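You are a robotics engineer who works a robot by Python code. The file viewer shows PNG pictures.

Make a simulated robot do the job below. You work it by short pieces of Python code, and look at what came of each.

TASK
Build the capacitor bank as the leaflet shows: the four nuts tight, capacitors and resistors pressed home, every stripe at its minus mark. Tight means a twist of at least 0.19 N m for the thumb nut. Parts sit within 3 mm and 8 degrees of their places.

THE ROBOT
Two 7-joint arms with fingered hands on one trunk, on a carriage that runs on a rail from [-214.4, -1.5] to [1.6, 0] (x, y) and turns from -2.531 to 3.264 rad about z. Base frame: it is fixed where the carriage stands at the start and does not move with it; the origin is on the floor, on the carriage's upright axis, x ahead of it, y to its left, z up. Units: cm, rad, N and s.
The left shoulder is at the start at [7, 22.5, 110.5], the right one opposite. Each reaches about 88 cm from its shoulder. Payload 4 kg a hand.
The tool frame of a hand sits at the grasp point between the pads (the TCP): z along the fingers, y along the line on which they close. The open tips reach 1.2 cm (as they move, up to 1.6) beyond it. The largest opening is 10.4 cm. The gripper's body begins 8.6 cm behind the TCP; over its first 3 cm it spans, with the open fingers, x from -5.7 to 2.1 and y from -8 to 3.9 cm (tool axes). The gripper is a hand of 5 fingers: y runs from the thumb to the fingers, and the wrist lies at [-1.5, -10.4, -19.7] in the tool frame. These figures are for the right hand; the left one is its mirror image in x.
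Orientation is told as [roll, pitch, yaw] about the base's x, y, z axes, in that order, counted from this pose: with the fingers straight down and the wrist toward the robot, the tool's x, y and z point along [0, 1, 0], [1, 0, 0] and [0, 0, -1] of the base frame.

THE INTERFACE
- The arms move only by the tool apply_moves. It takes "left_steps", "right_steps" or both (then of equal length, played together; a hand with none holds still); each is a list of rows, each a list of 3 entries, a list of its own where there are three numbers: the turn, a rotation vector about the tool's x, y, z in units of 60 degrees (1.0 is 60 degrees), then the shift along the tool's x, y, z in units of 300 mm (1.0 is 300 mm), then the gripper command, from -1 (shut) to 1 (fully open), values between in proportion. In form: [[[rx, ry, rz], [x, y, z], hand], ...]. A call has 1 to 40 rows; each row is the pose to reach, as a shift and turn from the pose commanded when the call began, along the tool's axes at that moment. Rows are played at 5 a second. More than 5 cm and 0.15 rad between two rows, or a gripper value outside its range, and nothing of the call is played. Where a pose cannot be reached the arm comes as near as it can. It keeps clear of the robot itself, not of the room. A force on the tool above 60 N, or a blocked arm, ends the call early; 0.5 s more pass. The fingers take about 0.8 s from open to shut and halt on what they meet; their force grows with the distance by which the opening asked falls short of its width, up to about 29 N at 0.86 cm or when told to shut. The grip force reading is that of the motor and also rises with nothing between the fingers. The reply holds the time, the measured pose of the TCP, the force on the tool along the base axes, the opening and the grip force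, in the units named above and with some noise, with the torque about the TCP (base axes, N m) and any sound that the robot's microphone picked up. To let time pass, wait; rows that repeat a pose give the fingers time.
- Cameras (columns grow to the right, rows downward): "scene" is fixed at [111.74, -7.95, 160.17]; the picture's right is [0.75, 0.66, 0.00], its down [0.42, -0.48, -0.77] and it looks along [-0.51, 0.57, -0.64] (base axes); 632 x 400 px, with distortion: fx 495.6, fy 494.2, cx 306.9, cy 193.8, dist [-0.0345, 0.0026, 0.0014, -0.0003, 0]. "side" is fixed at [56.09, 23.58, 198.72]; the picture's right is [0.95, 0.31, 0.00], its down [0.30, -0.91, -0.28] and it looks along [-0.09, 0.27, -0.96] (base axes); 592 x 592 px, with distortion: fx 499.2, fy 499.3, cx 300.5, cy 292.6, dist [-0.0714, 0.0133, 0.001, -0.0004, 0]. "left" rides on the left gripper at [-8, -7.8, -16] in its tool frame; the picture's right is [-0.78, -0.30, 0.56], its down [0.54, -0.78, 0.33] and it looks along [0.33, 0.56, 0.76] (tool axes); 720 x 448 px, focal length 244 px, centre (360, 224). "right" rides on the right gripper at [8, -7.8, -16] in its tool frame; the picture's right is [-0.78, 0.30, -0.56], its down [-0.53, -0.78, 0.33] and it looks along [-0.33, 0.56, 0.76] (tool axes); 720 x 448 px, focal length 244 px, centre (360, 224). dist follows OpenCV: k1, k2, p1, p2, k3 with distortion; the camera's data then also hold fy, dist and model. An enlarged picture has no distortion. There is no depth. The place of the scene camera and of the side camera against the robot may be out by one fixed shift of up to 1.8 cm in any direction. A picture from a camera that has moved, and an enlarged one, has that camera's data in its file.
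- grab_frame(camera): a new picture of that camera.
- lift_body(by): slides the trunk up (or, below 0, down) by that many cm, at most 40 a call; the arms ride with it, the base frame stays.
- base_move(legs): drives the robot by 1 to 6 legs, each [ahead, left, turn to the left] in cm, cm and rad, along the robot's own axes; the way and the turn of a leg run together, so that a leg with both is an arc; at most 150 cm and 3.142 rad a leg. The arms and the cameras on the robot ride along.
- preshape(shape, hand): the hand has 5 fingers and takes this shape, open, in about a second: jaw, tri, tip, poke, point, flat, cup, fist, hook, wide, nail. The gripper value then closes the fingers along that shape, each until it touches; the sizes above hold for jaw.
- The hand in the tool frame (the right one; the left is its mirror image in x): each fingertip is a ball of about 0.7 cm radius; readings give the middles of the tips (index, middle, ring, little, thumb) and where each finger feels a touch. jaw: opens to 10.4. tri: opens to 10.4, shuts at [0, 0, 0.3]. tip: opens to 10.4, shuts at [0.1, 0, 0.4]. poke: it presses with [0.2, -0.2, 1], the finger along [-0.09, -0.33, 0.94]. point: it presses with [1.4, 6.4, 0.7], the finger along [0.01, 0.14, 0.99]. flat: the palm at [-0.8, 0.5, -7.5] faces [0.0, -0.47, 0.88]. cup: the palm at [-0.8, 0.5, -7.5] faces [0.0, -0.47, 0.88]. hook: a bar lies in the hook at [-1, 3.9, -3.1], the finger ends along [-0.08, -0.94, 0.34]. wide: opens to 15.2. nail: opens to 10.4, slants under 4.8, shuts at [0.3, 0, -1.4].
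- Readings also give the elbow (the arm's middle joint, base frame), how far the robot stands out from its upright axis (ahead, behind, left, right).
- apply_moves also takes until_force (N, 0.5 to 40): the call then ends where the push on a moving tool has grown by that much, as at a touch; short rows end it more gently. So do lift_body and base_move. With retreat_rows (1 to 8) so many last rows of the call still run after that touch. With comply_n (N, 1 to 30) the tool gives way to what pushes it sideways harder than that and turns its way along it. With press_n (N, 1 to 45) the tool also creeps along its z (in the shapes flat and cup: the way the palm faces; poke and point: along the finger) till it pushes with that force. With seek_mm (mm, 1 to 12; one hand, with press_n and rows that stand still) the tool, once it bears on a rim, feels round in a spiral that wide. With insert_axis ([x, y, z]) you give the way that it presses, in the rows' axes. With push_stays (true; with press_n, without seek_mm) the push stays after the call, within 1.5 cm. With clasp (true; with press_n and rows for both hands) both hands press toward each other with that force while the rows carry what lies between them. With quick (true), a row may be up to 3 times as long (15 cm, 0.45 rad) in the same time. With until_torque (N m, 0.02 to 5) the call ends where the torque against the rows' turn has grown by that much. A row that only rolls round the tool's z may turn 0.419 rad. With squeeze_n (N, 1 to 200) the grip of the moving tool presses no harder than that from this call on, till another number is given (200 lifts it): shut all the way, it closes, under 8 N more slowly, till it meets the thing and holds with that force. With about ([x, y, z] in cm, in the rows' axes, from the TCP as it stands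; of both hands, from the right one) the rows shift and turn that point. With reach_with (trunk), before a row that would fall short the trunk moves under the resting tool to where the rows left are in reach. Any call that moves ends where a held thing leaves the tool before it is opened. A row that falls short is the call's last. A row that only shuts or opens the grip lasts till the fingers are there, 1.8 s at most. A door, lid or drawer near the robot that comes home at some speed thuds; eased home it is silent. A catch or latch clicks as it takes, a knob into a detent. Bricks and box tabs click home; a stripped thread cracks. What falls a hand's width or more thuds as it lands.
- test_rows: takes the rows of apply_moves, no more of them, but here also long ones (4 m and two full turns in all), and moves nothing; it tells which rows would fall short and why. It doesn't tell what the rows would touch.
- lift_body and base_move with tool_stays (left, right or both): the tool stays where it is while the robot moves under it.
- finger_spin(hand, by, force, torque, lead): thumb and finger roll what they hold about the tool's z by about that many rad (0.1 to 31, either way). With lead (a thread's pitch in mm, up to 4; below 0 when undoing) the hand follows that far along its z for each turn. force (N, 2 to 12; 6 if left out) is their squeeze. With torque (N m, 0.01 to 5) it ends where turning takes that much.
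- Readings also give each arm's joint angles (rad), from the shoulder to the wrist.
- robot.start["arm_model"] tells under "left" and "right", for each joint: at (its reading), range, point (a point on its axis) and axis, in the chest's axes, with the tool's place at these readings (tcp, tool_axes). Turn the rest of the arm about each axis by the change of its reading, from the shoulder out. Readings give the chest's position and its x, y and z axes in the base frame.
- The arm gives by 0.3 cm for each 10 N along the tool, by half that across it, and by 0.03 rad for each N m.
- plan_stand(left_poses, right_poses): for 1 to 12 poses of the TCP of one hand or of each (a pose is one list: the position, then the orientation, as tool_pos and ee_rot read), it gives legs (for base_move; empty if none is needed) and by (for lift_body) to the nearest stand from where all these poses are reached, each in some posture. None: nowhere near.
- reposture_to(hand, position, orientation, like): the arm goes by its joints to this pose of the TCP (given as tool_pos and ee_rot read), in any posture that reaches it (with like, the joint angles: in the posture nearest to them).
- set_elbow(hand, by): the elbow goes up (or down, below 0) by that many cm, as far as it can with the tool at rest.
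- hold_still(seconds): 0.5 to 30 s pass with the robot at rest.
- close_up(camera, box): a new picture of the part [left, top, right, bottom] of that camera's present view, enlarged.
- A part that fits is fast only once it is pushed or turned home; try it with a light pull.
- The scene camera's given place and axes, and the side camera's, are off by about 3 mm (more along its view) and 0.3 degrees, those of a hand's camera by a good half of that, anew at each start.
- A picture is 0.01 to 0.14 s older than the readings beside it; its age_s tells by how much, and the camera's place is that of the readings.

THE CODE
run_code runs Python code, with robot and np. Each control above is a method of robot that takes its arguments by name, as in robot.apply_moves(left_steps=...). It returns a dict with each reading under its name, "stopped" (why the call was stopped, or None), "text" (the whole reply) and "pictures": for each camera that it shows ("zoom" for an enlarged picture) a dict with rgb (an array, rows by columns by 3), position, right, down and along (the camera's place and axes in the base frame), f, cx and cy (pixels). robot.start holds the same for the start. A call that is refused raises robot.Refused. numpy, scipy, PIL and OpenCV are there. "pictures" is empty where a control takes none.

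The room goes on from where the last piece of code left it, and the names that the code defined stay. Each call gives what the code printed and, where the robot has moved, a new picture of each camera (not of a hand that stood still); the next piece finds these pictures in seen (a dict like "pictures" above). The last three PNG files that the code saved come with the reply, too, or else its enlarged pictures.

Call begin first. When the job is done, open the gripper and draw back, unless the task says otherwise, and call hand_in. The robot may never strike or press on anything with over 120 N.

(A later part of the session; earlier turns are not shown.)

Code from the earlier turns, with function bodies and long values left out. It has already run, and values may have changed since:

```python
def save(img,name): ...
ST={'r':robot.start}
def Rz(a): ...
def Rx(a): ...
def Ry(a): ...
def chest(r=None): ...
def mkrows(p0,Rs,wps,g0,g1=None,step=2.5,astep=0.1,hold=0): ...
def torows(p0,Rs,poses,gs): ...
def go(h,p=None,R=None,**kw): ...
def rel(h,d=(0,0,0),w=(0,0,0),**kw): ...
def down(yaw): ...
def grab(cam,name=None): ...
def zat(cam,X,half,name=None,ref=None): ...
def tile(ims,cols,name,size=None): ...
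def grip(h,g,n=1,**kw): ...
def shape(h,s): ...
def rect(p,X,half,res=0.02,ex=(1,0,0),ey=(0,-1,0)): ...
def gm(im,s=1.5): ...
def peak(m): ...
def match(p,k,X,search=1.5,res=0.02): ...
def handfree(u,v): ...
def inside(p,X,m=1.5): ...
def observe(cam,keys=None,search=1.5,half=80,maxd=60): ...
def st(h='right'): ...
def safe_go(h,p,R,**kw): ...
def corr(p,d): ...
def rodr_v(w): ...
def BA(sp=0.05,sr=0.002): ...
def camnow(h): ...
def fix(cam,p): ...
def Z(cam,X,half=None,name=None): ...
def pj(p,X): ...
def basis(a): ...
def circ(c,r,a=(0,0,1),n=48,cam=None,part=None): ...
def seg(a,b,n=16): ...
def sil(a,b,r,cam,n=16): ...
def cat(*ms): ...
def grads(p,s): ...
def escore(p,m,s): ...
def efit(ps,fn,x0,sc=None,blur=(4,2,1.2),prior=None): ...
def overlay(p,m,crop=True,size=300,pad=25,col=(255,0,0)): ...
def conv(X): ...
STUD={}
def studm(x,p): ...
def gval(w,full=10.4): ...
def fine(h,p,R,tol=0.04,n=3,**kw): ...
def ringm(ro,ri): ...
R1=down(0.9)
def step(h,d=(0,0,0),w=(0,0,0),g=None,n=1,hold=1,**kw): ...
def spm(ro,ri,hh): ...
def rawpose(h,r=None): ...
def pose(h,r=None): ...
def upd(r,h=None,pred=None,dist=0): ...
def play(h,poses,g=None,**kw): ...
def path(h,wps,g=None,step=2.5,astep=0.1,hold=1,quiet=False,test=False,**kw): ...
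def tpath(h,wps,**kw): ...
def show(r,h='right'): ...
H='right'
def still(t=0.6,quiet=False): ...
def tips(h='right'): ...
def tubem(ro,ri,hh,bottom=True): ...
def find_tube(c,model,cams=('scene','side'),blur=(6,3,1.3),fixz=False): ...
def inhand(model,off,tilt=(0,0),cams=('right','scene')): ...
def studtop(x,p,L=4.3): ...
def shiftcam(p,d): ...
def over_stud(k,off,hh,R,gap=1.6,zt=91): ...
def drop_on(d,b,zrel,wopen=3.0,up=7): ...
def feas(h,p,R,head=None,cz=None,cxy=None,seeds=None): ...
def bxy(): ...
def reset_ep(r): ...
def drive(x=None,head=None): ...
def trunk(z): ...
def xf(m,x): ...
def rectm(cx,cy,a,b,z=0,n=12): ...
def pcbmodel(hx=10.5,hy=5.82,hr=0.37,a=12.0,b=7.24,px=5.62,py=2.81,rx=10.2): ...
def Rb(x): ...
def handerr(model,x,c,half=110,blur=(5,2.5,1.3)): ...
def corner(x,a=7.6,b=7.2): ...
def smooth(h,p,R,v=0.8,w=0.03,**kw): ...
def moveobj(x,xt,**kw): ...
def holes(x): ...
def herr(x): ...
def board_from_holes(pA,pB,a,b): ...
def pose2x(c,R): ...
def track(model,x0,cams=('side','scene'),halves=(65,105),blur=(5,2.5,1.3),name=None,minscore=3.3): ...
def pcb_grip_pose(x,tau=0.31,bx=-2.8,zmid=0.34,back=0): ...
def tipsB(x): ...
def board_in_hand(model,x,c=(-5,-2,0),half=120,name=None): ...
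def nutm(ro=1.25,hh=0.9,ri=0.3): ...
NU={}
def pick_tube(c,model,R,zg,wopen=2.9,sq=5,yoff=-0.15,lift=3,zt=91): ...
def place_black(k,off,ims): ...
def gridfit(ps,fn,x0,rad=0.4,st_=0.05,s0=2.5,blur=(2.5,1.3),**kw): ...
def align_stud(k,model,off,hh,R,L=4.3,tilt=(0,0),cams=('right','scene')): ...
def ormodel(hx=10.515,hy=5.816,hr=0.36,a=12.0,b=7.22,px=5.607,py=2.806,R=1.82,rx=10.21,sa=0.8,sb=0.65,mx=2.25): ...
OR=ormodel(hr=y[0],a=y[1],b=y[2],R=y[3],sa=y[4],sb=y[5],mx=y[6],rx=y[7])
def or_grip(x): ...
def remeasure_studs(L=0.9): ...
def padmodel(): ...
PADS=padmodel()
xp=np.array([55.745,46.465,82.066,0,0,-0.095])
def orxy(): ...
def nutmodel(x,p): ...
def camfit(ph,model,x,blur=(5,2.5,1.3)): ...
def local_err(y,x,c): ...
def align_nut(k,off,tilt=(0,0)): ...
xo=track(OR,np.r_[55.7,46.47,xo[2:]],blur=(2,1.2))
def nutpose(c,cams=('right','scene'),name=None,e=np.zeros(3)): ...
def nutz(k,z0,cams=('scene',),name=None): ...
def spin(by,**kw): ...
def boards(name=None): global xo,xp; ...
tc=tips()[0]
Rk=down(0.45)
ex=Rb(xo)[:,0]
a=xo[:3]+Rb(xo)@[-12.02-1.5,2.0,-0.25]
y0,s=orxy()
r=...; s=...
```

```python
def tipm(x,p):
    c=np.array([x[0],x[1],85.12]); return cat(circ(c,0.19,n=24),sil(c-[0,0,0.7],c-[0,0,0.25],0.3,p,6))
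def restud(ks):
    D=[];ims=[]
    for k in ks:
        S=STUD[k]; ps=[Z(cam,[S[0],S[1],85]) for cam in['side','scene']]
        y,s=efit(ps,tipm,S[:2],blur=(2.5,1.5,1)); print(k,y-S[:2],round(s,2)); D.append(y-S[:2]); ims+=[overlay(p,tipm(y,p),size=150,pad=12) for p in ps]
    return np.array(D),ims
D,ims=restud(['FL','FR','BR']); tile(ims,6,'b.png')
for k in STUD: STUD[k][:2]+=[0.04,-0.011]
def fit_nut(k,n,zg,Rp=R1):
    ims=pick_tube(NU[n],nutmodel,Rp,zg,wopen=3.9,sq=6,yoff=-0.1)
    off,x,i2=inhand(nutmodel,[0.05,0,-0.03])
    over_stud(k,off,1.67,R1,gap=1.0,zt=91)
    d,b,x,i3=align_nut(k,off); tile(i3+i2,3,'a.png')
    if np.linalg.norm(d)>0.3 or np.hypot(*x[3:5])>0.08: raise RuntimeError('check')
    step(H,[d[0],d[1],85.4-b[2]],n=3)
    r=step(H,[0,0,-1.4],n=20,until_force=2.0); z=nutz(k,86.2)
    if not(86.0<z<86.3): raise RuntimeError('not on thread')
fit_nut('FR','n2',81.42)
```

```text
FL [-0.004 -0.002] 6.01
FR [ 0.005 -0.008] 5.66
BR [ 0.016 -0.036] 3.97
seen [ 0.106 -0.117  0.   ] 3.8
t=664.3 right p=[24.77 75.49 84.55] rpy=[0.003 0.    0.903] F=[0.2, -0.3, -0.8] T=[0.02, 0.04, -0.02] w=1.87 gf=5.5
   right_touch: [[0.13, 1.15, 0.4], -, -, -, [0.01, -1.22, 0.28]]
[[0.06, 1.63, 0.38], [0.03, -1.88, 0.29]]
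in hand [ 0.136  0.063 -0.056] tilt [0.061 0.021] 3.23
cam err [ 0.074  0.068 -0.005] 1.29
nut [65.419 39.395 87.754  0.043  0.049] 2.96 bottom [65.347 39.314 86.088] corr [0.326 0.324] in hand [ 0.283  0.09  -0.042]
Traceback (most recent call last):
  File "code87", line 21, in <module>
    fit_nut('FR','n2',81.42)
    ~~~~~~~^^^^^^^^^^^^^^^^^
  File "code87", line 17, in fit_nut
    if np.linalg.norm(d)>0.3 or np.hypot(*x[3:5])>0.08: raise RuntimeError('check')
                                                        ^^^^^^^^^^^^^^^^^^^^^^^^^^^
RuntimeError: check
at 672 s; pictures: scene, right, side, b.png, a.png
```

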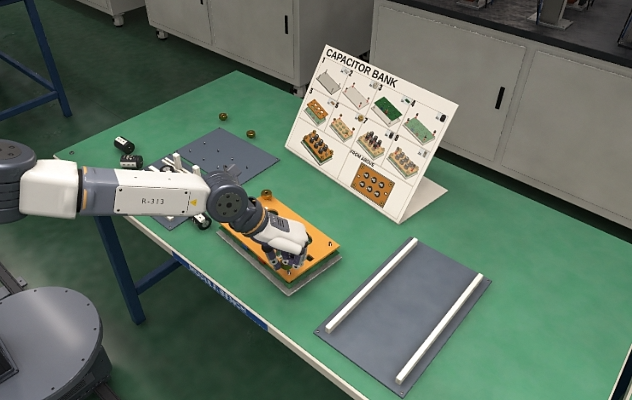

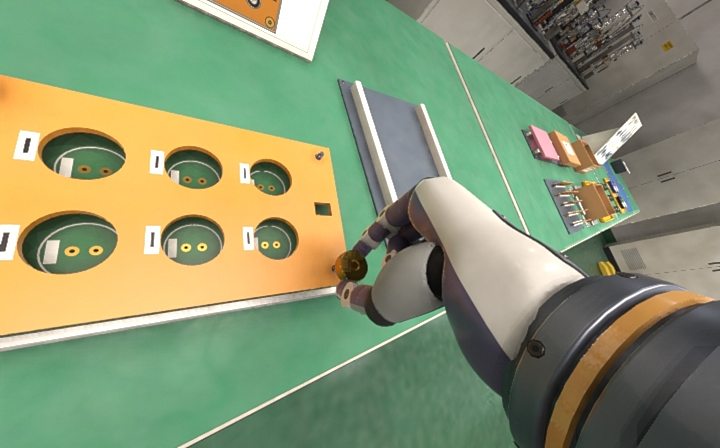

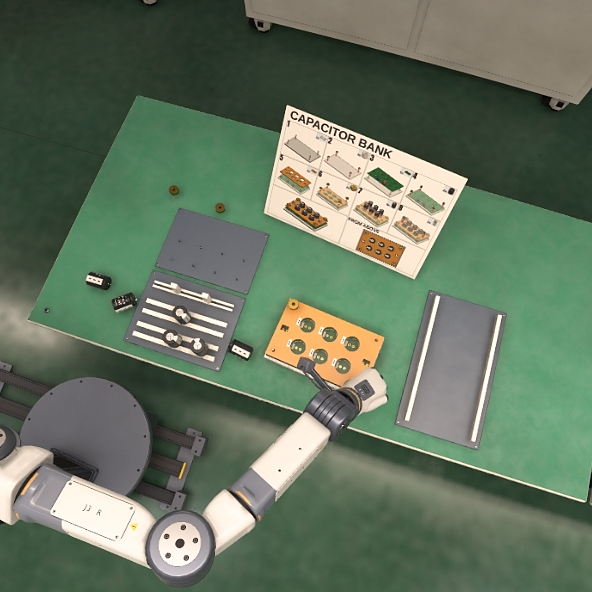

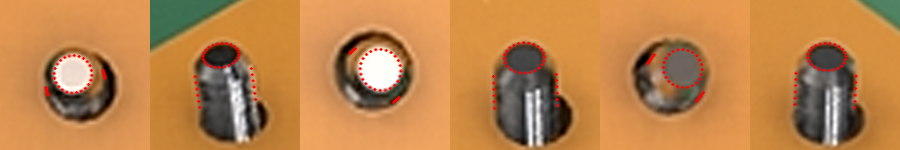

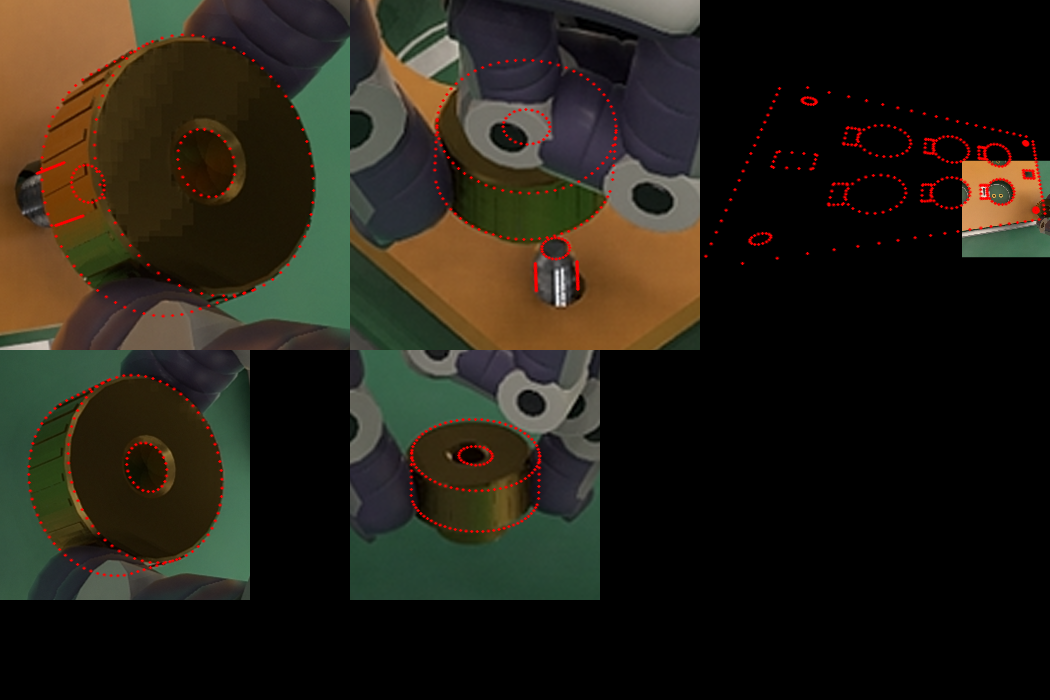

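```python
for k in STUD: STUD[k][:2]-=[0.04,-0.011]
def align_nut(k,off,tilt=(0,0)):
    S=np.r_[STUD[k][:2],85.12]; cB=S+0.35*(np.r_[xo[:2],85.12]-S)
    pw=Z('right',cB,170); y,s,m=camfit(pw,OR,xo); e=local_err(y,xo,S); print('cam err',e,round(s,2))
    p,Rr=pose(H); c=p+e+Rr@off
    ph=shiftcam(Z('right',c-[0,0,1]),e); ps=[ph,Z('scene',c)]
    x,s=efit(ps,nutmodel,[*c,*tilt],blur=(4,2.5,1.3),prior=lambda y:0.3*np.sum(((y[:3]-c)/0.3)**2))
    a=np.r_[x[3:5],1]; a/=np.linalg.norm(a); b=x[:3]-a*1.6
    d=S[:2]-b[:2]; o=Rr.T@(x[:3]-p-e); print('nut',x,round(s,2),'bottom',b,'corr',d,'in hand',o)
    return d,b,x,o,[overlay(q,cat(nutmodel(x,q),studtop(S,q,0.9)),size=350) for q in ps]+[overlay(pw,m,size=350)]
def level_about(b,t,d,gain=0.8):
    """turn the hand so that the tilt t (axis = (t0,t1,1)) goes away, about the point b, and shift by d"""
    w=gain*np.cross(np.r_[t,1],[0,0,1.]); p,R=pose(H); D=rodr_v(w)
    return go(H,b+np.r_[d[0],d[1],d[2] if len(d)>2 else 0]+D@(p-b),D@R,quiet=True,step=0.5,astep=0.03)
def seat_nut(k,off):
    for it in range(3):
        d,b,x,off,i3=align_nut(k,off); tile(i3,3,'a.png')
        if np.linalg.norm(d)>0.6 or np.hypot(*x[3:5])>0.15: raise RuntimeError('check')
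        if np.linalg.norm(d)<0.15 and np.hypot(*x[3:5])<0.04: break
        level_about(b,x[3:5],d)
    else: raise RuntimeError('no convergence')
    step(H,[d[0],d[1],85.4-b[2]],n=3)
    r=step(H,[0,0,-1.4],n=20,until_force=2.0); z=nutz(k,86.2,name='b.png')
    if not(85.95<z<86.3): raise RuntimeError('not on thread')
seat_nut('FR',np.array([0.28,0.09,-0.04]))
```

```text
cam err [0.069 0.054 0.014] 3.14
nut [65.419 39.404 87.747  0.023  0.086] 3.01 bottom [65.382 39.268 86.154] corr [0.25  0.381] in hand [ 0.294  0.111 -0.016]
cam err [-0.006  0.009  0.02 ] 3.08
nut [65.618 39.685 87.771 -0.015  0.047] 3.04 bottom [65.643 39.611 86.173] corr [-0.01   0.038] in hand [0.298 0.113 0.006]
cam err [-0.003  0.051  0.022] 3.13
nut [65.628 39.687 87.816 -0.016 -0.065] 3.14 bottom [65.654 39.79  86.219] corr [-0.021 -0.142] in hand [ 0.304  0.071 -0.033]
Traceback (most recent call last):
  File "code88", line 26, in <module>
    seat_nut('FR',np.array([0.28,0.09,-0.04]))
    ~~~~~~~~^^^^^^^^^^^^^^^^^^^^^^^^^^^^^^^^^^
  File "code88", line 22, in seat_nut
    else: raise RuntimeError('no convergence')
          ^^^^^^^^^^^^^^^^^^^^^^^^^^^^^^^^^^^^
RuntimeError: no convergence
at 674 s; pictures: scene, side, a.png
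```

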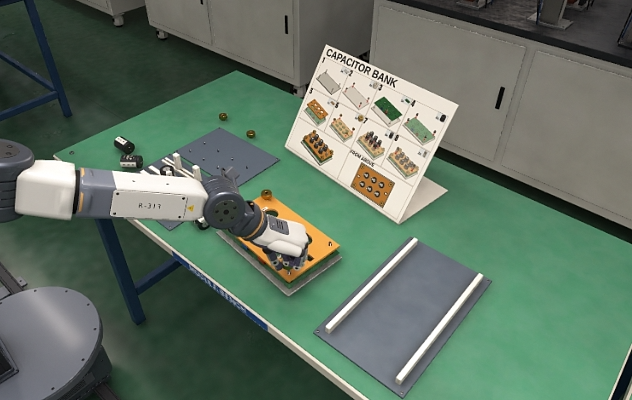

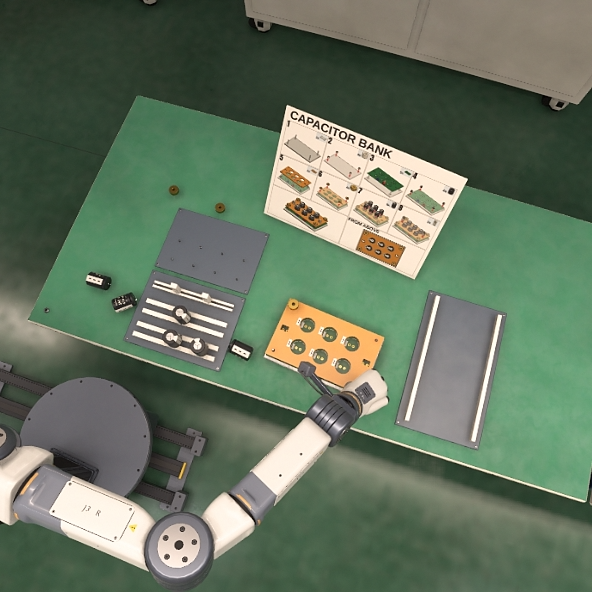

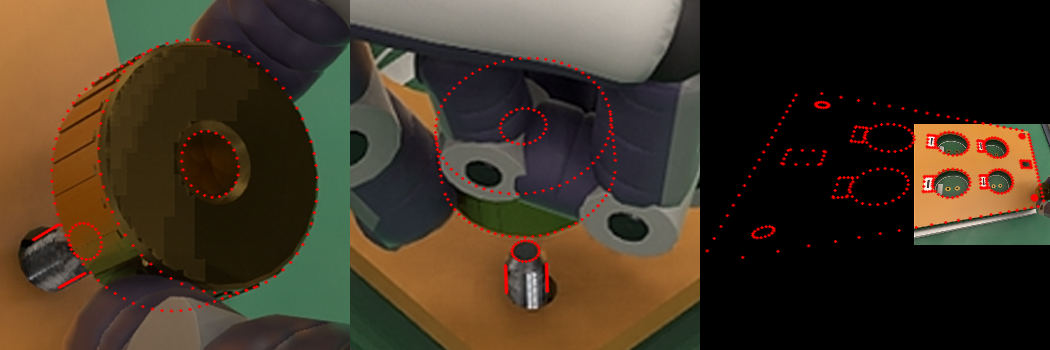

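```python
def lower_nut(k,bz):
    step(H,[0,0,85.4-bz],n=3)
    r=step(H,[0,0,-1.3],n=20,until_force=2.0); z=nutz(k,86.2,name='b.png')
    if not(85.95<z<86.3): raise RuntimeError('not on thread')
def center_on_nut(k,z,R=R1):
    S=np.r_[STUD[k][:2],z]; cB=S+0.35*(np.r_[xo[:2],z]-S)
    grip(H,gval(3.4),n=2)
    go(H,S-R@[0.05,-0.03,0.0]+[0,0,-0.03],R,quiet=True,step=0.3,astep=0.08)
    pw=Z('right',cB,170); y,s,m=camfit(pw,OR,xo); e=local_err(y,xo,S); print('cam err',e,round(s,2))
    if np.linalg.norm(e)<0.3: step(H,-e*[1,1,0])
def run_down(k):
    center_on_nut(k,86.14)
    r=spin(6.3,force=6,torque=0.1,lead=1.0); z=nutz(k,86.0)
    if z>86.09 or r['stopped']: raise RuntimeError('thread did not take')
    for i in range(2):
        r=spin(19,force=6,torque=0.08,lead=1.0)
        if r['stopped']: break
    grip(H,gval(3.9),n=2); step(H,[0,0,6],n=5)
lower_nut('FR',86.2); run_down('FR')
tpath(H,[([30,60,93],R1)],quiet=True); boards(); nutz('FR',85.8,cams=('scene','side'),name='b.png')
```

```text
t=679.2 right p=[65.76 39.34 86.09] rpy=[ 0.034 -0.035  0.893] F=[1.2, 0.1, 0.8] T=[0.0, -0.01, 0.02] w=1.76 gf=3.0
   STOPPED: stopped in row 16 (right hand): the force on the tool changed by as much as was asked; the commanded pose now lies on the row's line, as far along as the tool got
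   right_touch: [[0.32, 1.08, 0.5], -, -, -, [0.12, -1.23, 0.41]]
FR nut top [65.629 39.644 86.181] 2.52
cam err [-0.025 -0.006 -0.021] 2.92
t=704.7 right p=[65.8  39.66 86.09] rpy=[0.002 0.003 0.901] F=[-0.13, -0.45, -0.15] T=[-0.02, 0.03, 0.01] w=2.31 gf=0.1
   fingers rolled: 6.353 | strokes: 10
FR nut top [65.632 39.649 86.021] 2.49
t=760.3 right p=[65.64 39.9  85.9 ] rpy=[ 0.009 -0.002  0.201] F=[-0.21, 0.47, 0.04] T=[0.01, 0.02, 0.04] w=3.3 gf=0.1
   STOPPED: the twist at the wrist rose to the torque asked for
   fingers rolled: 13.212 | strokes: 20 | stopped: the twist at the wrist rose to the torque asked for
board [55.694 46.455 84.127 -0.002  0.    -0.096] 5.34
pcb [55.769 46.44  -0.095] 6.47 holder [55.704 46.444 -0.097] diff [-0.065  0.004 -0.002]
FR nut top [65.692 39.587 85.881] 4.29
at 767 s; pictures: scene, right, side, b.png
```

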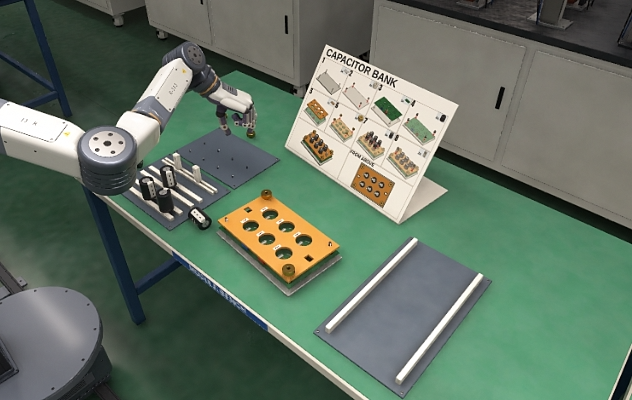

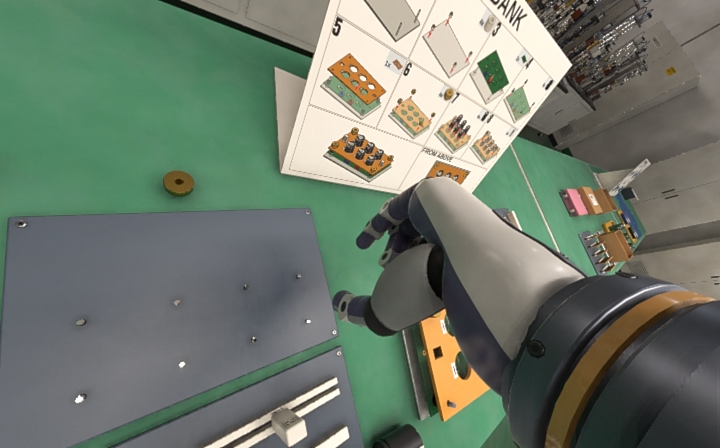

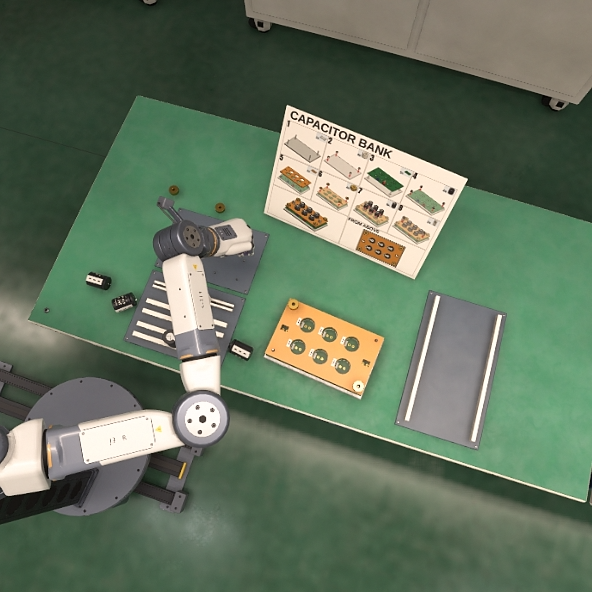

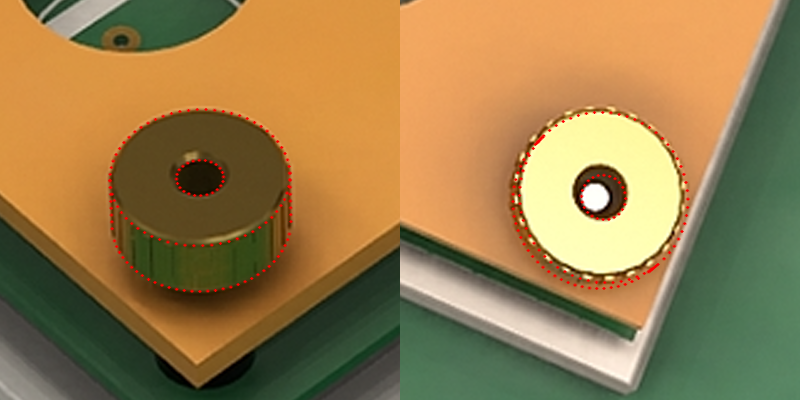

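```python
def seat_nut(k,off):
    for it in range(3):
        d,b,x,off,i3=align_nut(k,off); tile(i3,3,'a.png')
        if np.linalg.norm(d)>0.6 or np.hypot(*x[3:5])>0.15: raise RuntimeError('check')
        d2=STUD[k][:2]-(x[:2]-0.8*x[3:5])
        if it==0 and np.hypot(*x[3:5])>0.05: level_about(b,x[3:5],d,gain=0.6); continue
        if np.linalg.norm(d2)<0.2: break
        step(H,[*d2,0])
    else: raise RuntimeError('no convergence')
    step(H,[*d2,0]); lower_nut(k,b[2])
def fit_nut(k,n,zg,Rp=R1):
    ims=pick_tube(NU[n],nutmodel,Rp,zg,wopen=3.8,sq=5,yoff=-0.1)
    off,x,i2=inhand(nutmodel,[0.05,0,-0.03])
    over_stud(k,off,1.6,R1,gap=1.0,zt=91); seat_nut(k,off); run_down(k)
fit_nut('BR','n1',81.42)
tpath(H,[([30,60,93],R1)],quiet=True); boards()
```

```text
seen [ 0.103 -0.12   0.   ] 3.77
t=774.9 right p=[19.52 72.85 84.54] rpy=[0.005 0.002 0.902] F=[0.5, 0.2, -0.4] T=[0.0, 0.03, 0.0] w=2.1 gf=4.5
   right_touch: [[0.08, 1.1, 0.38], -, -, -, [-0.08, -1.27, 0.26]]
[[-0.01, 1.58, 0.39], [0.01, -1.85, 0.31]]
in hand [ 0.093 -0.027 -0.105] tilt [0.063 0.064] 3.5
cam err [-0.117  0.085  0.11 ] 1.91
nut [66.573 51.138 88.038  0.048  0.08 ] 3.43 bottom [66.496 51.01  86.445] corr [0.242 0.217] in hand [ 0.058  0.009 -0.019]
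cam err [-0.146  0.076  0.013] 1.92
nut [66.719 51.324 87.982  0.016  0.034] 3.42 bottom [66.694 51.271 86.383] corr [ 0.044 -0.044] in hand [0.033 0.023 0.029]
t=787.2 right p=[66.95 51.19 86.28] rpy=[ 0.003 -0.054  0.896] F=[0.5, -0.1, -0.5] T=[-0.01, -0.01, -0.02] w=1.87 gf=4.6
   STOPPED: stopped in row 11 (right hand): the force on the tool changed by as much as was asked; the commanded pose now lies on the row's line, as far along as the tool got
   right_touch: [[0.06, 1.01, 0.32], -, -, -, [0.0, -1.39, 0.16]]
BR nut top [66.746 51.233 86.128] 2.88
cam err [-0.086 -0.021  0.   ] 1.65
t=812.6 right p=[66.78 51.3  86.06] rpy=[ 0.003 -0.015  0.903] F=[0.1, -0.07, 0.15] T=[-0.02, -0.02, -0.02] w=2.43 gf=0.1
   fingers rolled: 6.301 | strokes: 10
BR nut top [66.734 51.224 85.977] 3.3
t=858.6 right p=[66.34 51.6  85.93] rpy=[-0.001 -0.011  0.896] F=[-0.1, -0.1, 0.3] T=[-0.05, 0.0, 0.03] w=4.29 gf=0.0
   STOPPED: the twist at the wrist rose to the torque asked for
   fingers rolled: 13.003 | strokes: 17 | stopped: the twist at the wrist rose to the torque asked for
board [55.691 46.46  84.116 -0.003  0.001 -0.096] 5.19
pcb [55.767 46.441 -0.094] 6.47 holder [55.704 46.448 -0.097] diff [-0.063  0.007 -0.002]
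at 864 s; pictures: scene, right, side, a.png, b.png
```

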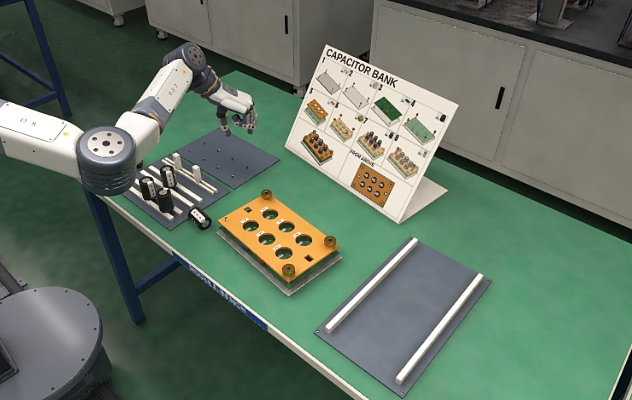

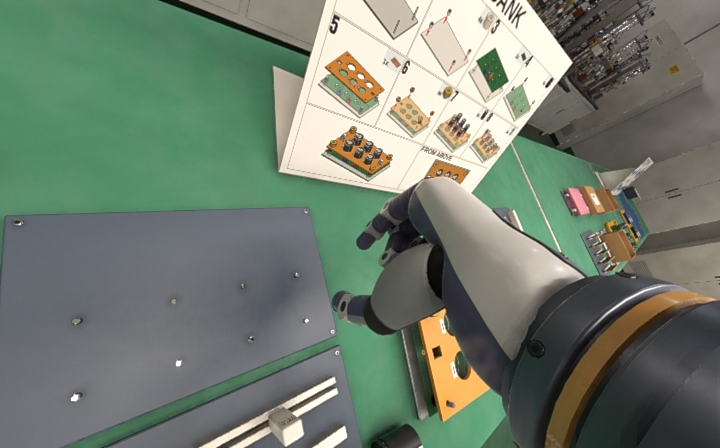

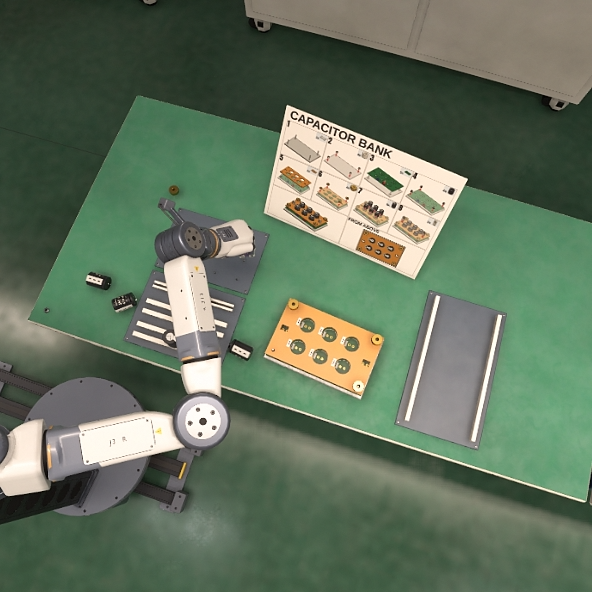

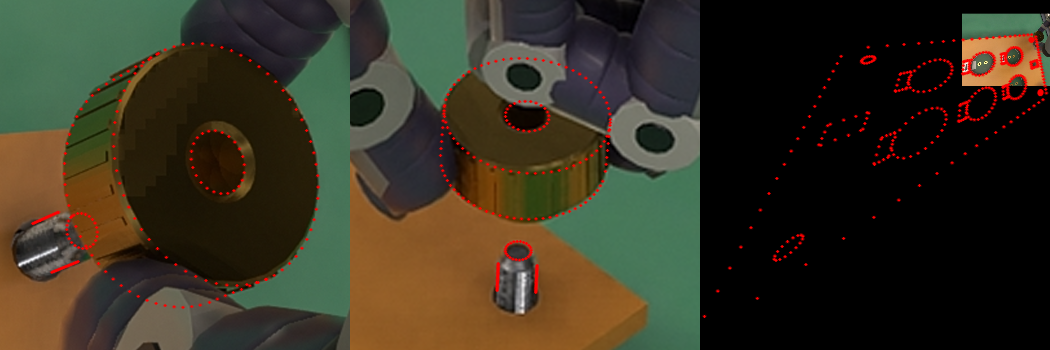

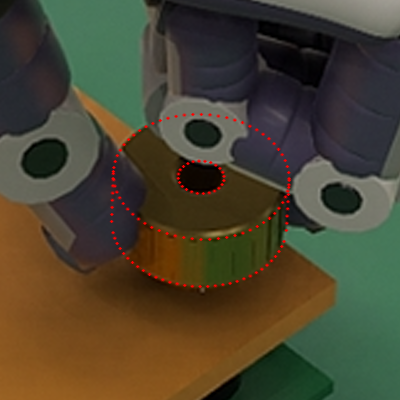

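```python
fit_nut('FL','n0',81.42,Rp=down(1.1))
tpath(H,[([30,60,93],R1)],quiet=True); boards()
for k in STUD: nutz(k,85.8)
```

```text
seen [ 0.054 -0.026  0.   ] 3.48
t=873.6 right p=[ 5.89 73.94 84.54] rpy=[ 0.004 -0.001  1.099] F=[0.4, -0.1, -0.5] T=[-0.03, 0.01, 0.01] w=1.95 gf=5.0
   right_touch: [[0.12, 1.2, 0.43], -, -, -, [-0.02, -1.36, 0.3]]
[[0.06, 1.66, 0.36], [-0.02, -1.74, 0.2]]
in hand [ 0.052  0.042 -0.091] tilt [0.017 0.03 ] 3.52
cam err [ 0.117  0.079 -0.009] 2.82
nut [44.83  41.844 87.848  0.049  0.05 ] 3.0 bottom [44.751 41.764 86.252] corr [-0.036 -0.126] in hand [0.022 0.13  0.003]
cam err [-0.017  0.07  -0.012] 2.81
nut [44.603 41.725 87.778  0.022  0.002] 3.01 bottom [44.568 41.722 86.178] corr [ 0.147 -0.084] in hand [ 0.075  0.09  -0.001]
t=886.8 right p=[44.79 41.6  86.13] rpy=[-0.012 -0.04   0.905] F=[-0.7, -0.3, 0.2] T=[0.01, -0.02, 0.02] w=1.66 gf=5.4
   STOPPED: stopped in row 18 (right hand): the force on the tool changed by as much as was asked; the commanded pose now lies on the row's line, as far along as the tool got
   right_touch: [[0.08, 1.2, 0.43], -, -, -, [-0.08, -1.15, 0.28]]
FL nut top [44.717 41.641 86.182] 2.37
cam err [-0.065  0.004  0.012] 2.69
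t=912.2 right p=[44.88 41.52 86.13] rpy=[0.    0.001 0.904] F=[-0.46, 0.4, 0.22] T=[-0.01, -0.03, -0.03] w=2.66 gf=0.0
   fingers rolled: 6.301 | strokes: 10
FL nut top [44.721 41.646 86.041] 2.39
t=958.2 right p=[44.79 41.59 85.77] rpy=[0.004 0.    0.876] F=[1.0, -0.3, 0.9] T=[-0.03, 0.04, 0.04] w=4.28 gf=0.1
   STOPPED: the twist at the wrist rose to the torque asked for
   fingers rolled: 12.828 | strokes: 17 | stopped: the twist at the wrist rose to the torque asked for
board [55.687 46.465 84.1   -0.001 -0.001 -0.097] 5.1
pcb [55.765 46.442 -0.095] 6.48 holder [55.702 46.45  -0.097] diff [-0.064  0.008 -0.003]
FL nut top [44.718 41.642 85.805] 4.6
BL nut top [45.792 53.228 85.746] 4.73
BR nut top [66.732 51.223 85.745] 4.55
FR nut top [65.627 39.644 85.778] 4.55
at 963 s; pictures: scene, right, side, a.png, b.png
```

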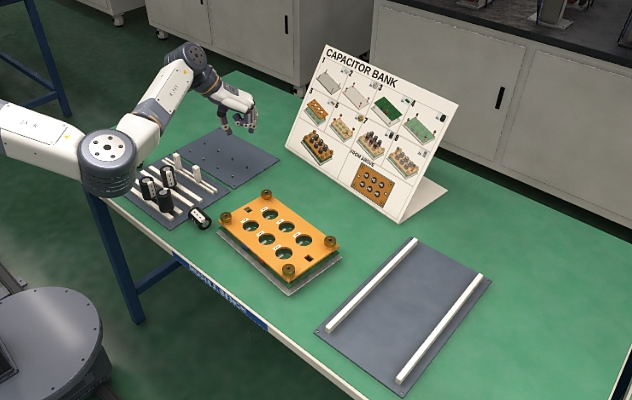

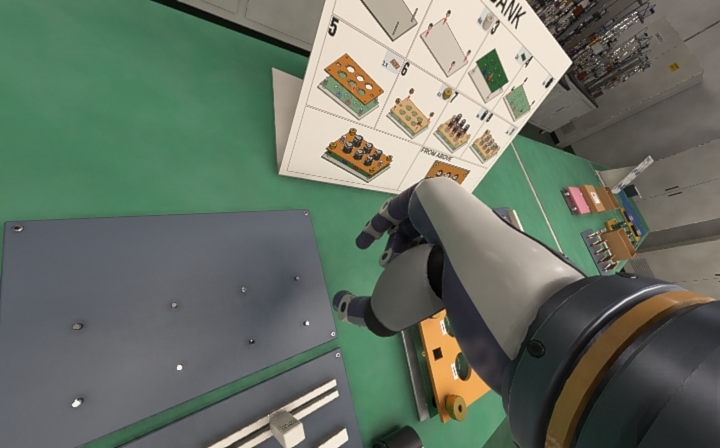

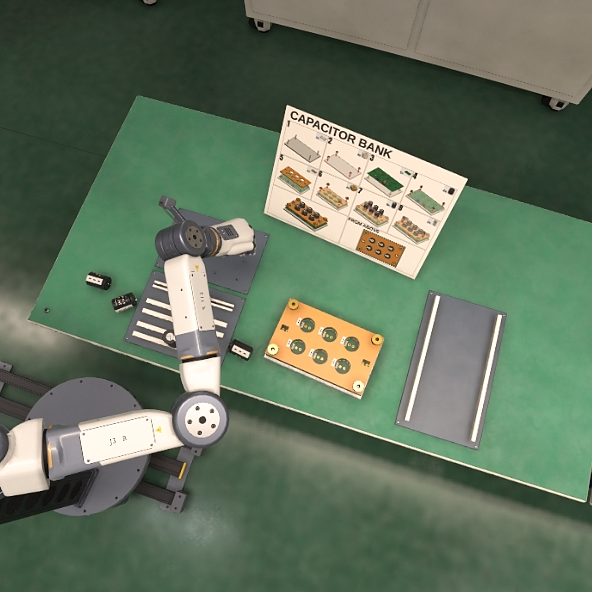

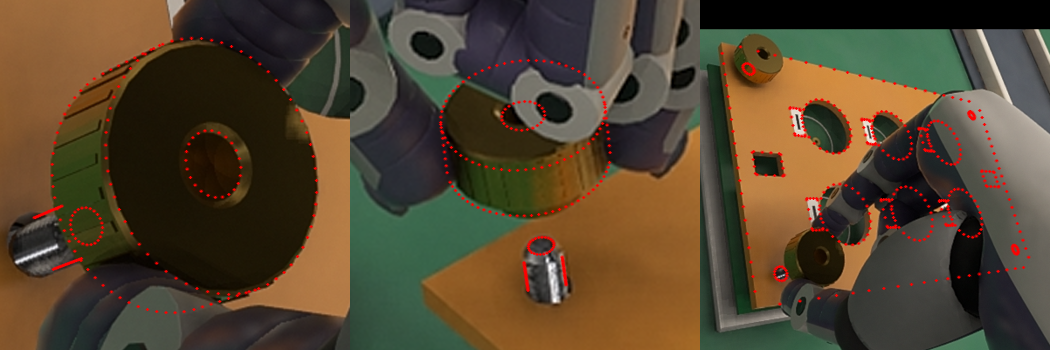

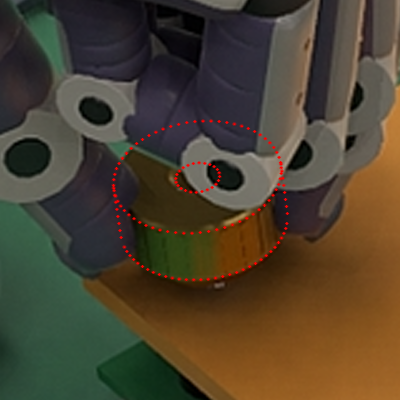

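```python
def to_nut(k,R=R1,w=3.6):
    S=np.r_[STUD[k][:2],85.77]; p,Rr=pose(H); t=S-R@[0.05,-0.03,0]+[0,0,-0.03]
    r=tpath(H,[([p[0],p[1],max(p[2],91)],Rr),([t[0],t[1],91],R),(t+[0,0,2.2],R)],g=gval(w),quiet=True); assert not r['stopped']
    x,s,ims=find_tube(S,nutmodel,('right',),blur=(8,3,1.5),fixz=True); print('seen',x-S,round(s,2)); assert np.linalg.norm(x-S)<0.4
    r=go(H,t+(x-S),R,step=0.4,quiet=True,until_force=3); assert not r['stopped']
to_nut('BL',down(1.1))
r=spin(3.0,force=10,torque=0.27,lead=1.0)
tile([Z('right',pose(H)[0]),Z('scene',pose(H)[0])],2,'a.png')
```

```text
seen [-0.041 -0.09   0.   ] 3.15
t=1009.6 right p=[47.26 53.62 85.87] rpy=[-0.008 -0.021  1.462] F=[1.1, 0.1, 0.5] T=[0.01, -0.02, -0.01] w=4.01 gf=0.0
   STOPPED: it turns too hard, or the strokes slip, at about 0.13 N m
   fingers rolled: 1.222 | strokes: 2 | stopped: it turns too hard, or the strokes slip, at about 0.13 N m
at 1010 s; pictures: scene, right, side, a.png
```

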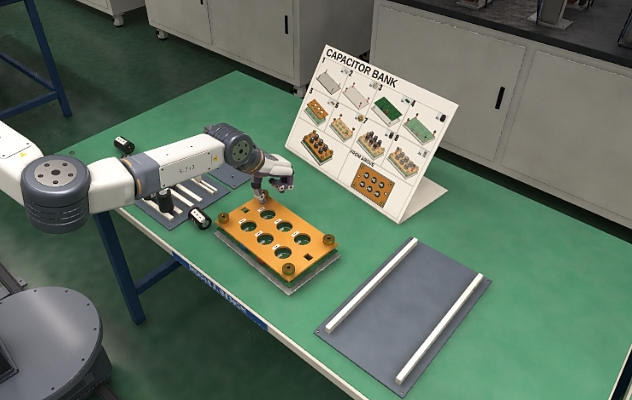

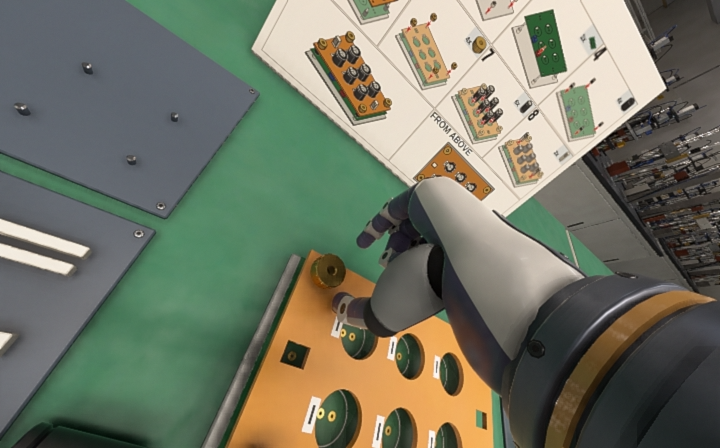

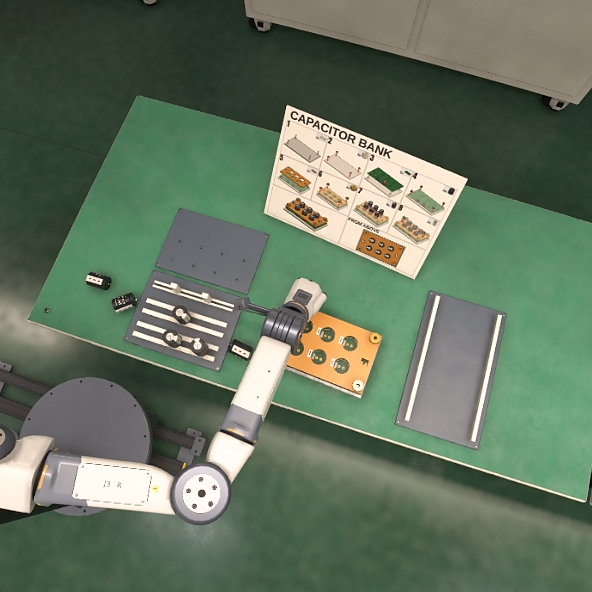

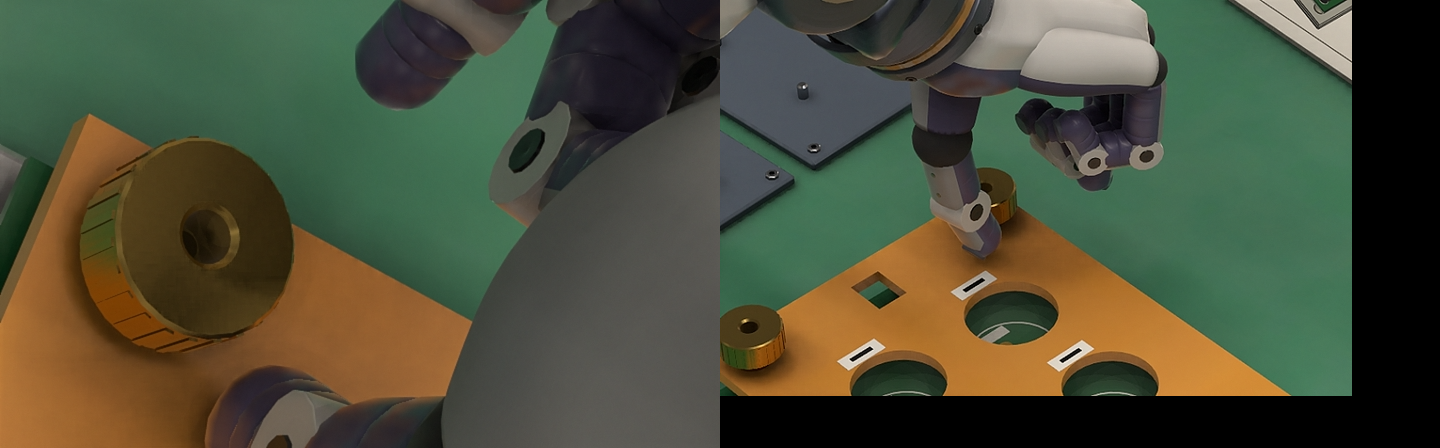

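```python
xo_ref=xo.copy(); xo_ref[3:5]=0
SL={k:Rb(xo_ref).T@(np.r_[STUD[k][:2],85.12]-xo_ref[:3]) for k in STUD}
step(H,[0,0,6],n=5); tpath(H,[([30,60,95],R1)],quiet=True)
def reloc(x0=None,rad=1.2,name=None,minscore=4.0):
    global xo
    x0=xo if x0 is None else x0
    q=Z('side',x0[:3],66); f=lambda y,p:xf(OR,[y[0],y[1],84.1,0,0,y[2]])
    best=max(((escore(q,f([x0[0]+dx,x0[1]+dy,x0[5]+dt],q),6),dx,dy,dt) for dx in np.arange(-rad,rad+.01,0.3) for dy in np.arange(-rad,rad+.01,0.3) for dt in np.arange(-0.12,0.121,0.03)))
    y,s=efit([q],f,[x0[0]+best[1],x0[1]+best[2],x0[5]+best[3]],sc=[.1,.1,.01],blur=(5,2.5,1.2))
    if name or s<minscore: save(overlay(q,f(y,q),size=700),name or 'a.png')
    print('holder',y.round(4),round(s,2))
    if s<minscore: raise RuntimeError('bad fit')
    xo=np.array([y[0]-0.013,y[1]+0.013,84.1,0,0,y[2]])
    for k in STUD: STUD[k][:2]=(xo[:3]+Rb(xo)@SL[k])[:2]
reloc(name='a.png')
```

```text
holder [55.333 46.286 -0.065] 5.49
at 1013 s; pictures: scene, right, side, a.png
```

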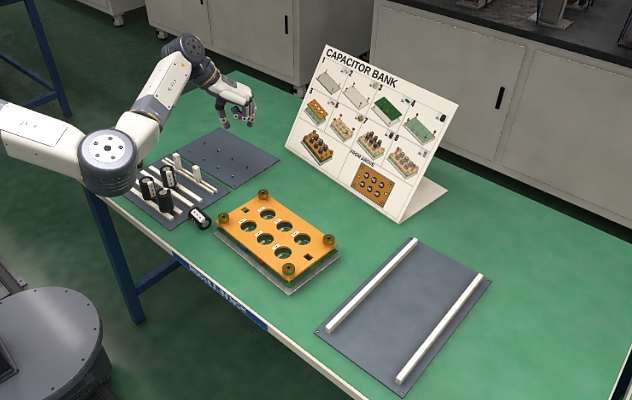

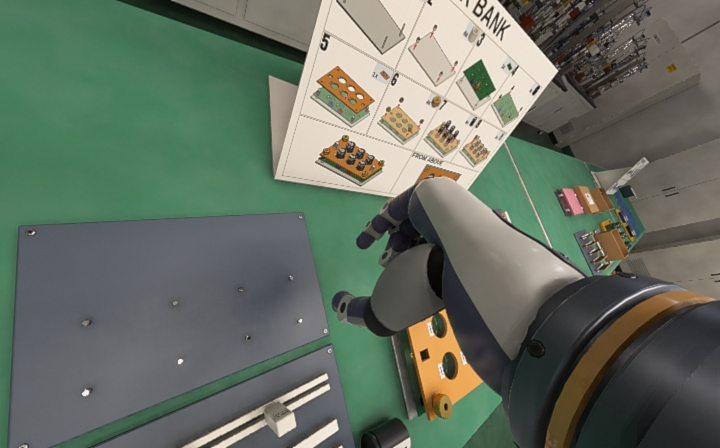

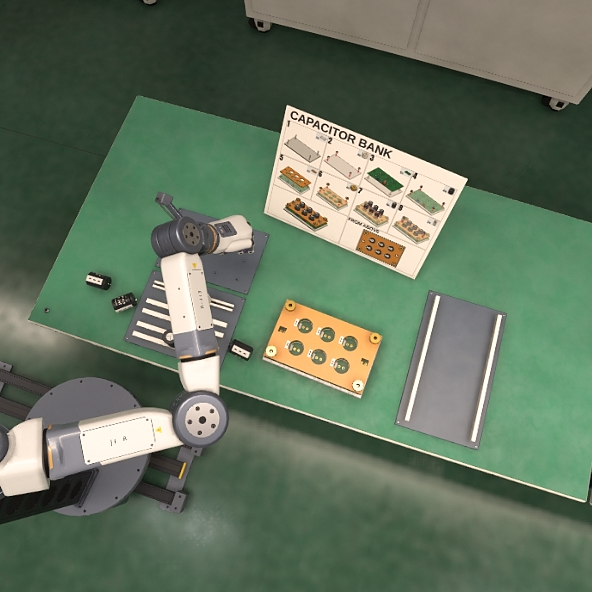

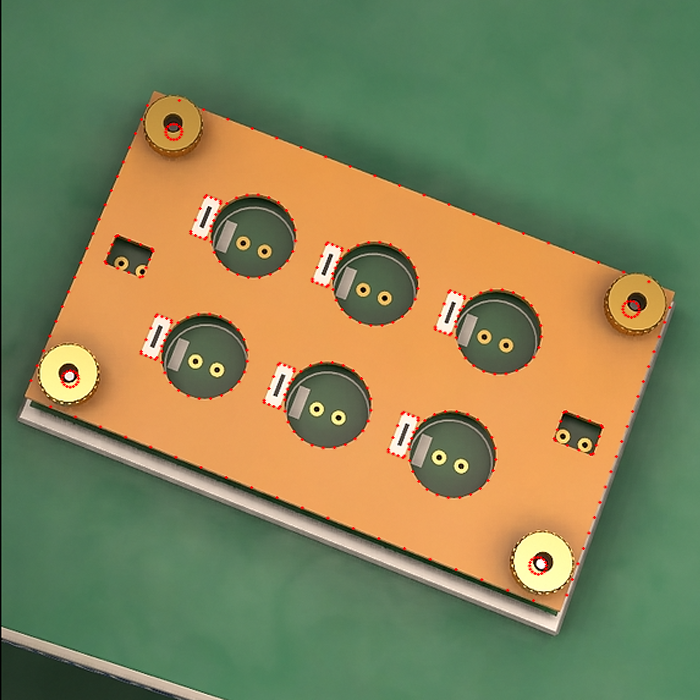

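```python
shape(H,'tri'); grip(H,gval(3.6))
def wrench(n=4):
    T=[];F=[]
    for i in range(n):
        r=upd(robot.hold_still(seconds=0.5)); T.append(r['right_torque']); F.append(r['right_mean force'])
    return np.mean(F,0),np.mean(T,0)
def turn(dyaw,about,n=2,**kw):
    p,R=pose(H); about=np.array(about,float)
    poses=[(about+Rz(dyaw*(i+1)/n)@(p-about),Rz(dyaw*(i+1)/n)@R) for i in range(n)]
    r=play(H,poses+poses[-1:],**kw)
    if r['stopped']: show(r)
    return r
Rn=down(1.7)
to_nut('BL',Rn); F0,T0=wrench(); print(F0,T0)
grip(H,-1,squeeze_n=22); F,T=wrench(); print(F,T,tips()[[0,1,4]].tolist()); show(ST['r'])
p,R=pose(H); ax=p+R@[0.03,-0.03,0]
ims=[Z('right',p)]
for i in range(4):
    turn(-0.06,ax); F,T=wrench(2); print(i,round(ST['r']['right_ee_rot'][2],3),F.round(1),T.round(3),tips()[[0,1,4]].tolist(),ST['r']['right_finger_force'])
    if T[2]>0.2: break
ims.append(Z('right',p)); tile(ims,2,'a.png')
```

```text
seen [0.02  0.012 0.   ] 3.16
[-0.185 -0.055  0.21 ] [ 0.005 -0.012  0.013]
[-1.353 -0.422 -0.045] [-0.013  0.015  0.035] [[0.88, 1.41, 0.43], [-0.87, 1.22, 0.26], [-0.04, -1.79, 0.27]]
t=1026.1 right p=[45.23 52.86 85.76] rpy=[ 0.    -0.005  1.7  ] F=[-1.55, -0.88, -0.24] T=[0.03, 0.0, 0.01] w=1.65 gf=15.6
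   right_touch: [[0.6, 1.01, 0.38], [-0.7, 0.78, 0.31], -, -, [-0.06, -1.28, 0.32]]
0 1.643 [-2.4 -1.8  0. ] [-0.015  0.01   0.075] [[0.87, 1.31, 0.39], [-0.77, 1.16, 0.3], [-0.07, -1.82, 0.35]] 21.6
1 1.586 [-2.2 -1.4 -0.1] [0.03  0.015 0.15 ] [[0.87, 1.31, 0.39], [-0.78, 1.19, 0.34], [-0.07, -1.82, 0.35]] 21.8
2 1.526 [ 0.  -0.6 -0.2] [-0.01   0.02   0.145] [[0.88, 1.43, 0.35], [-0.83, 1.26, 0.28], [0.04, -1.79, 0.18]] 22.2
3 1.466 [ 0.9 -1.5  0.1] [0.02  0.    0.125] [[0.88, 1.43, 0.35], [-0.99, 1.21, 0.31], [-0.15, -1.64, 0.19]] 22.2
at 1034 s; pictures: scene, right, side, a.png
```

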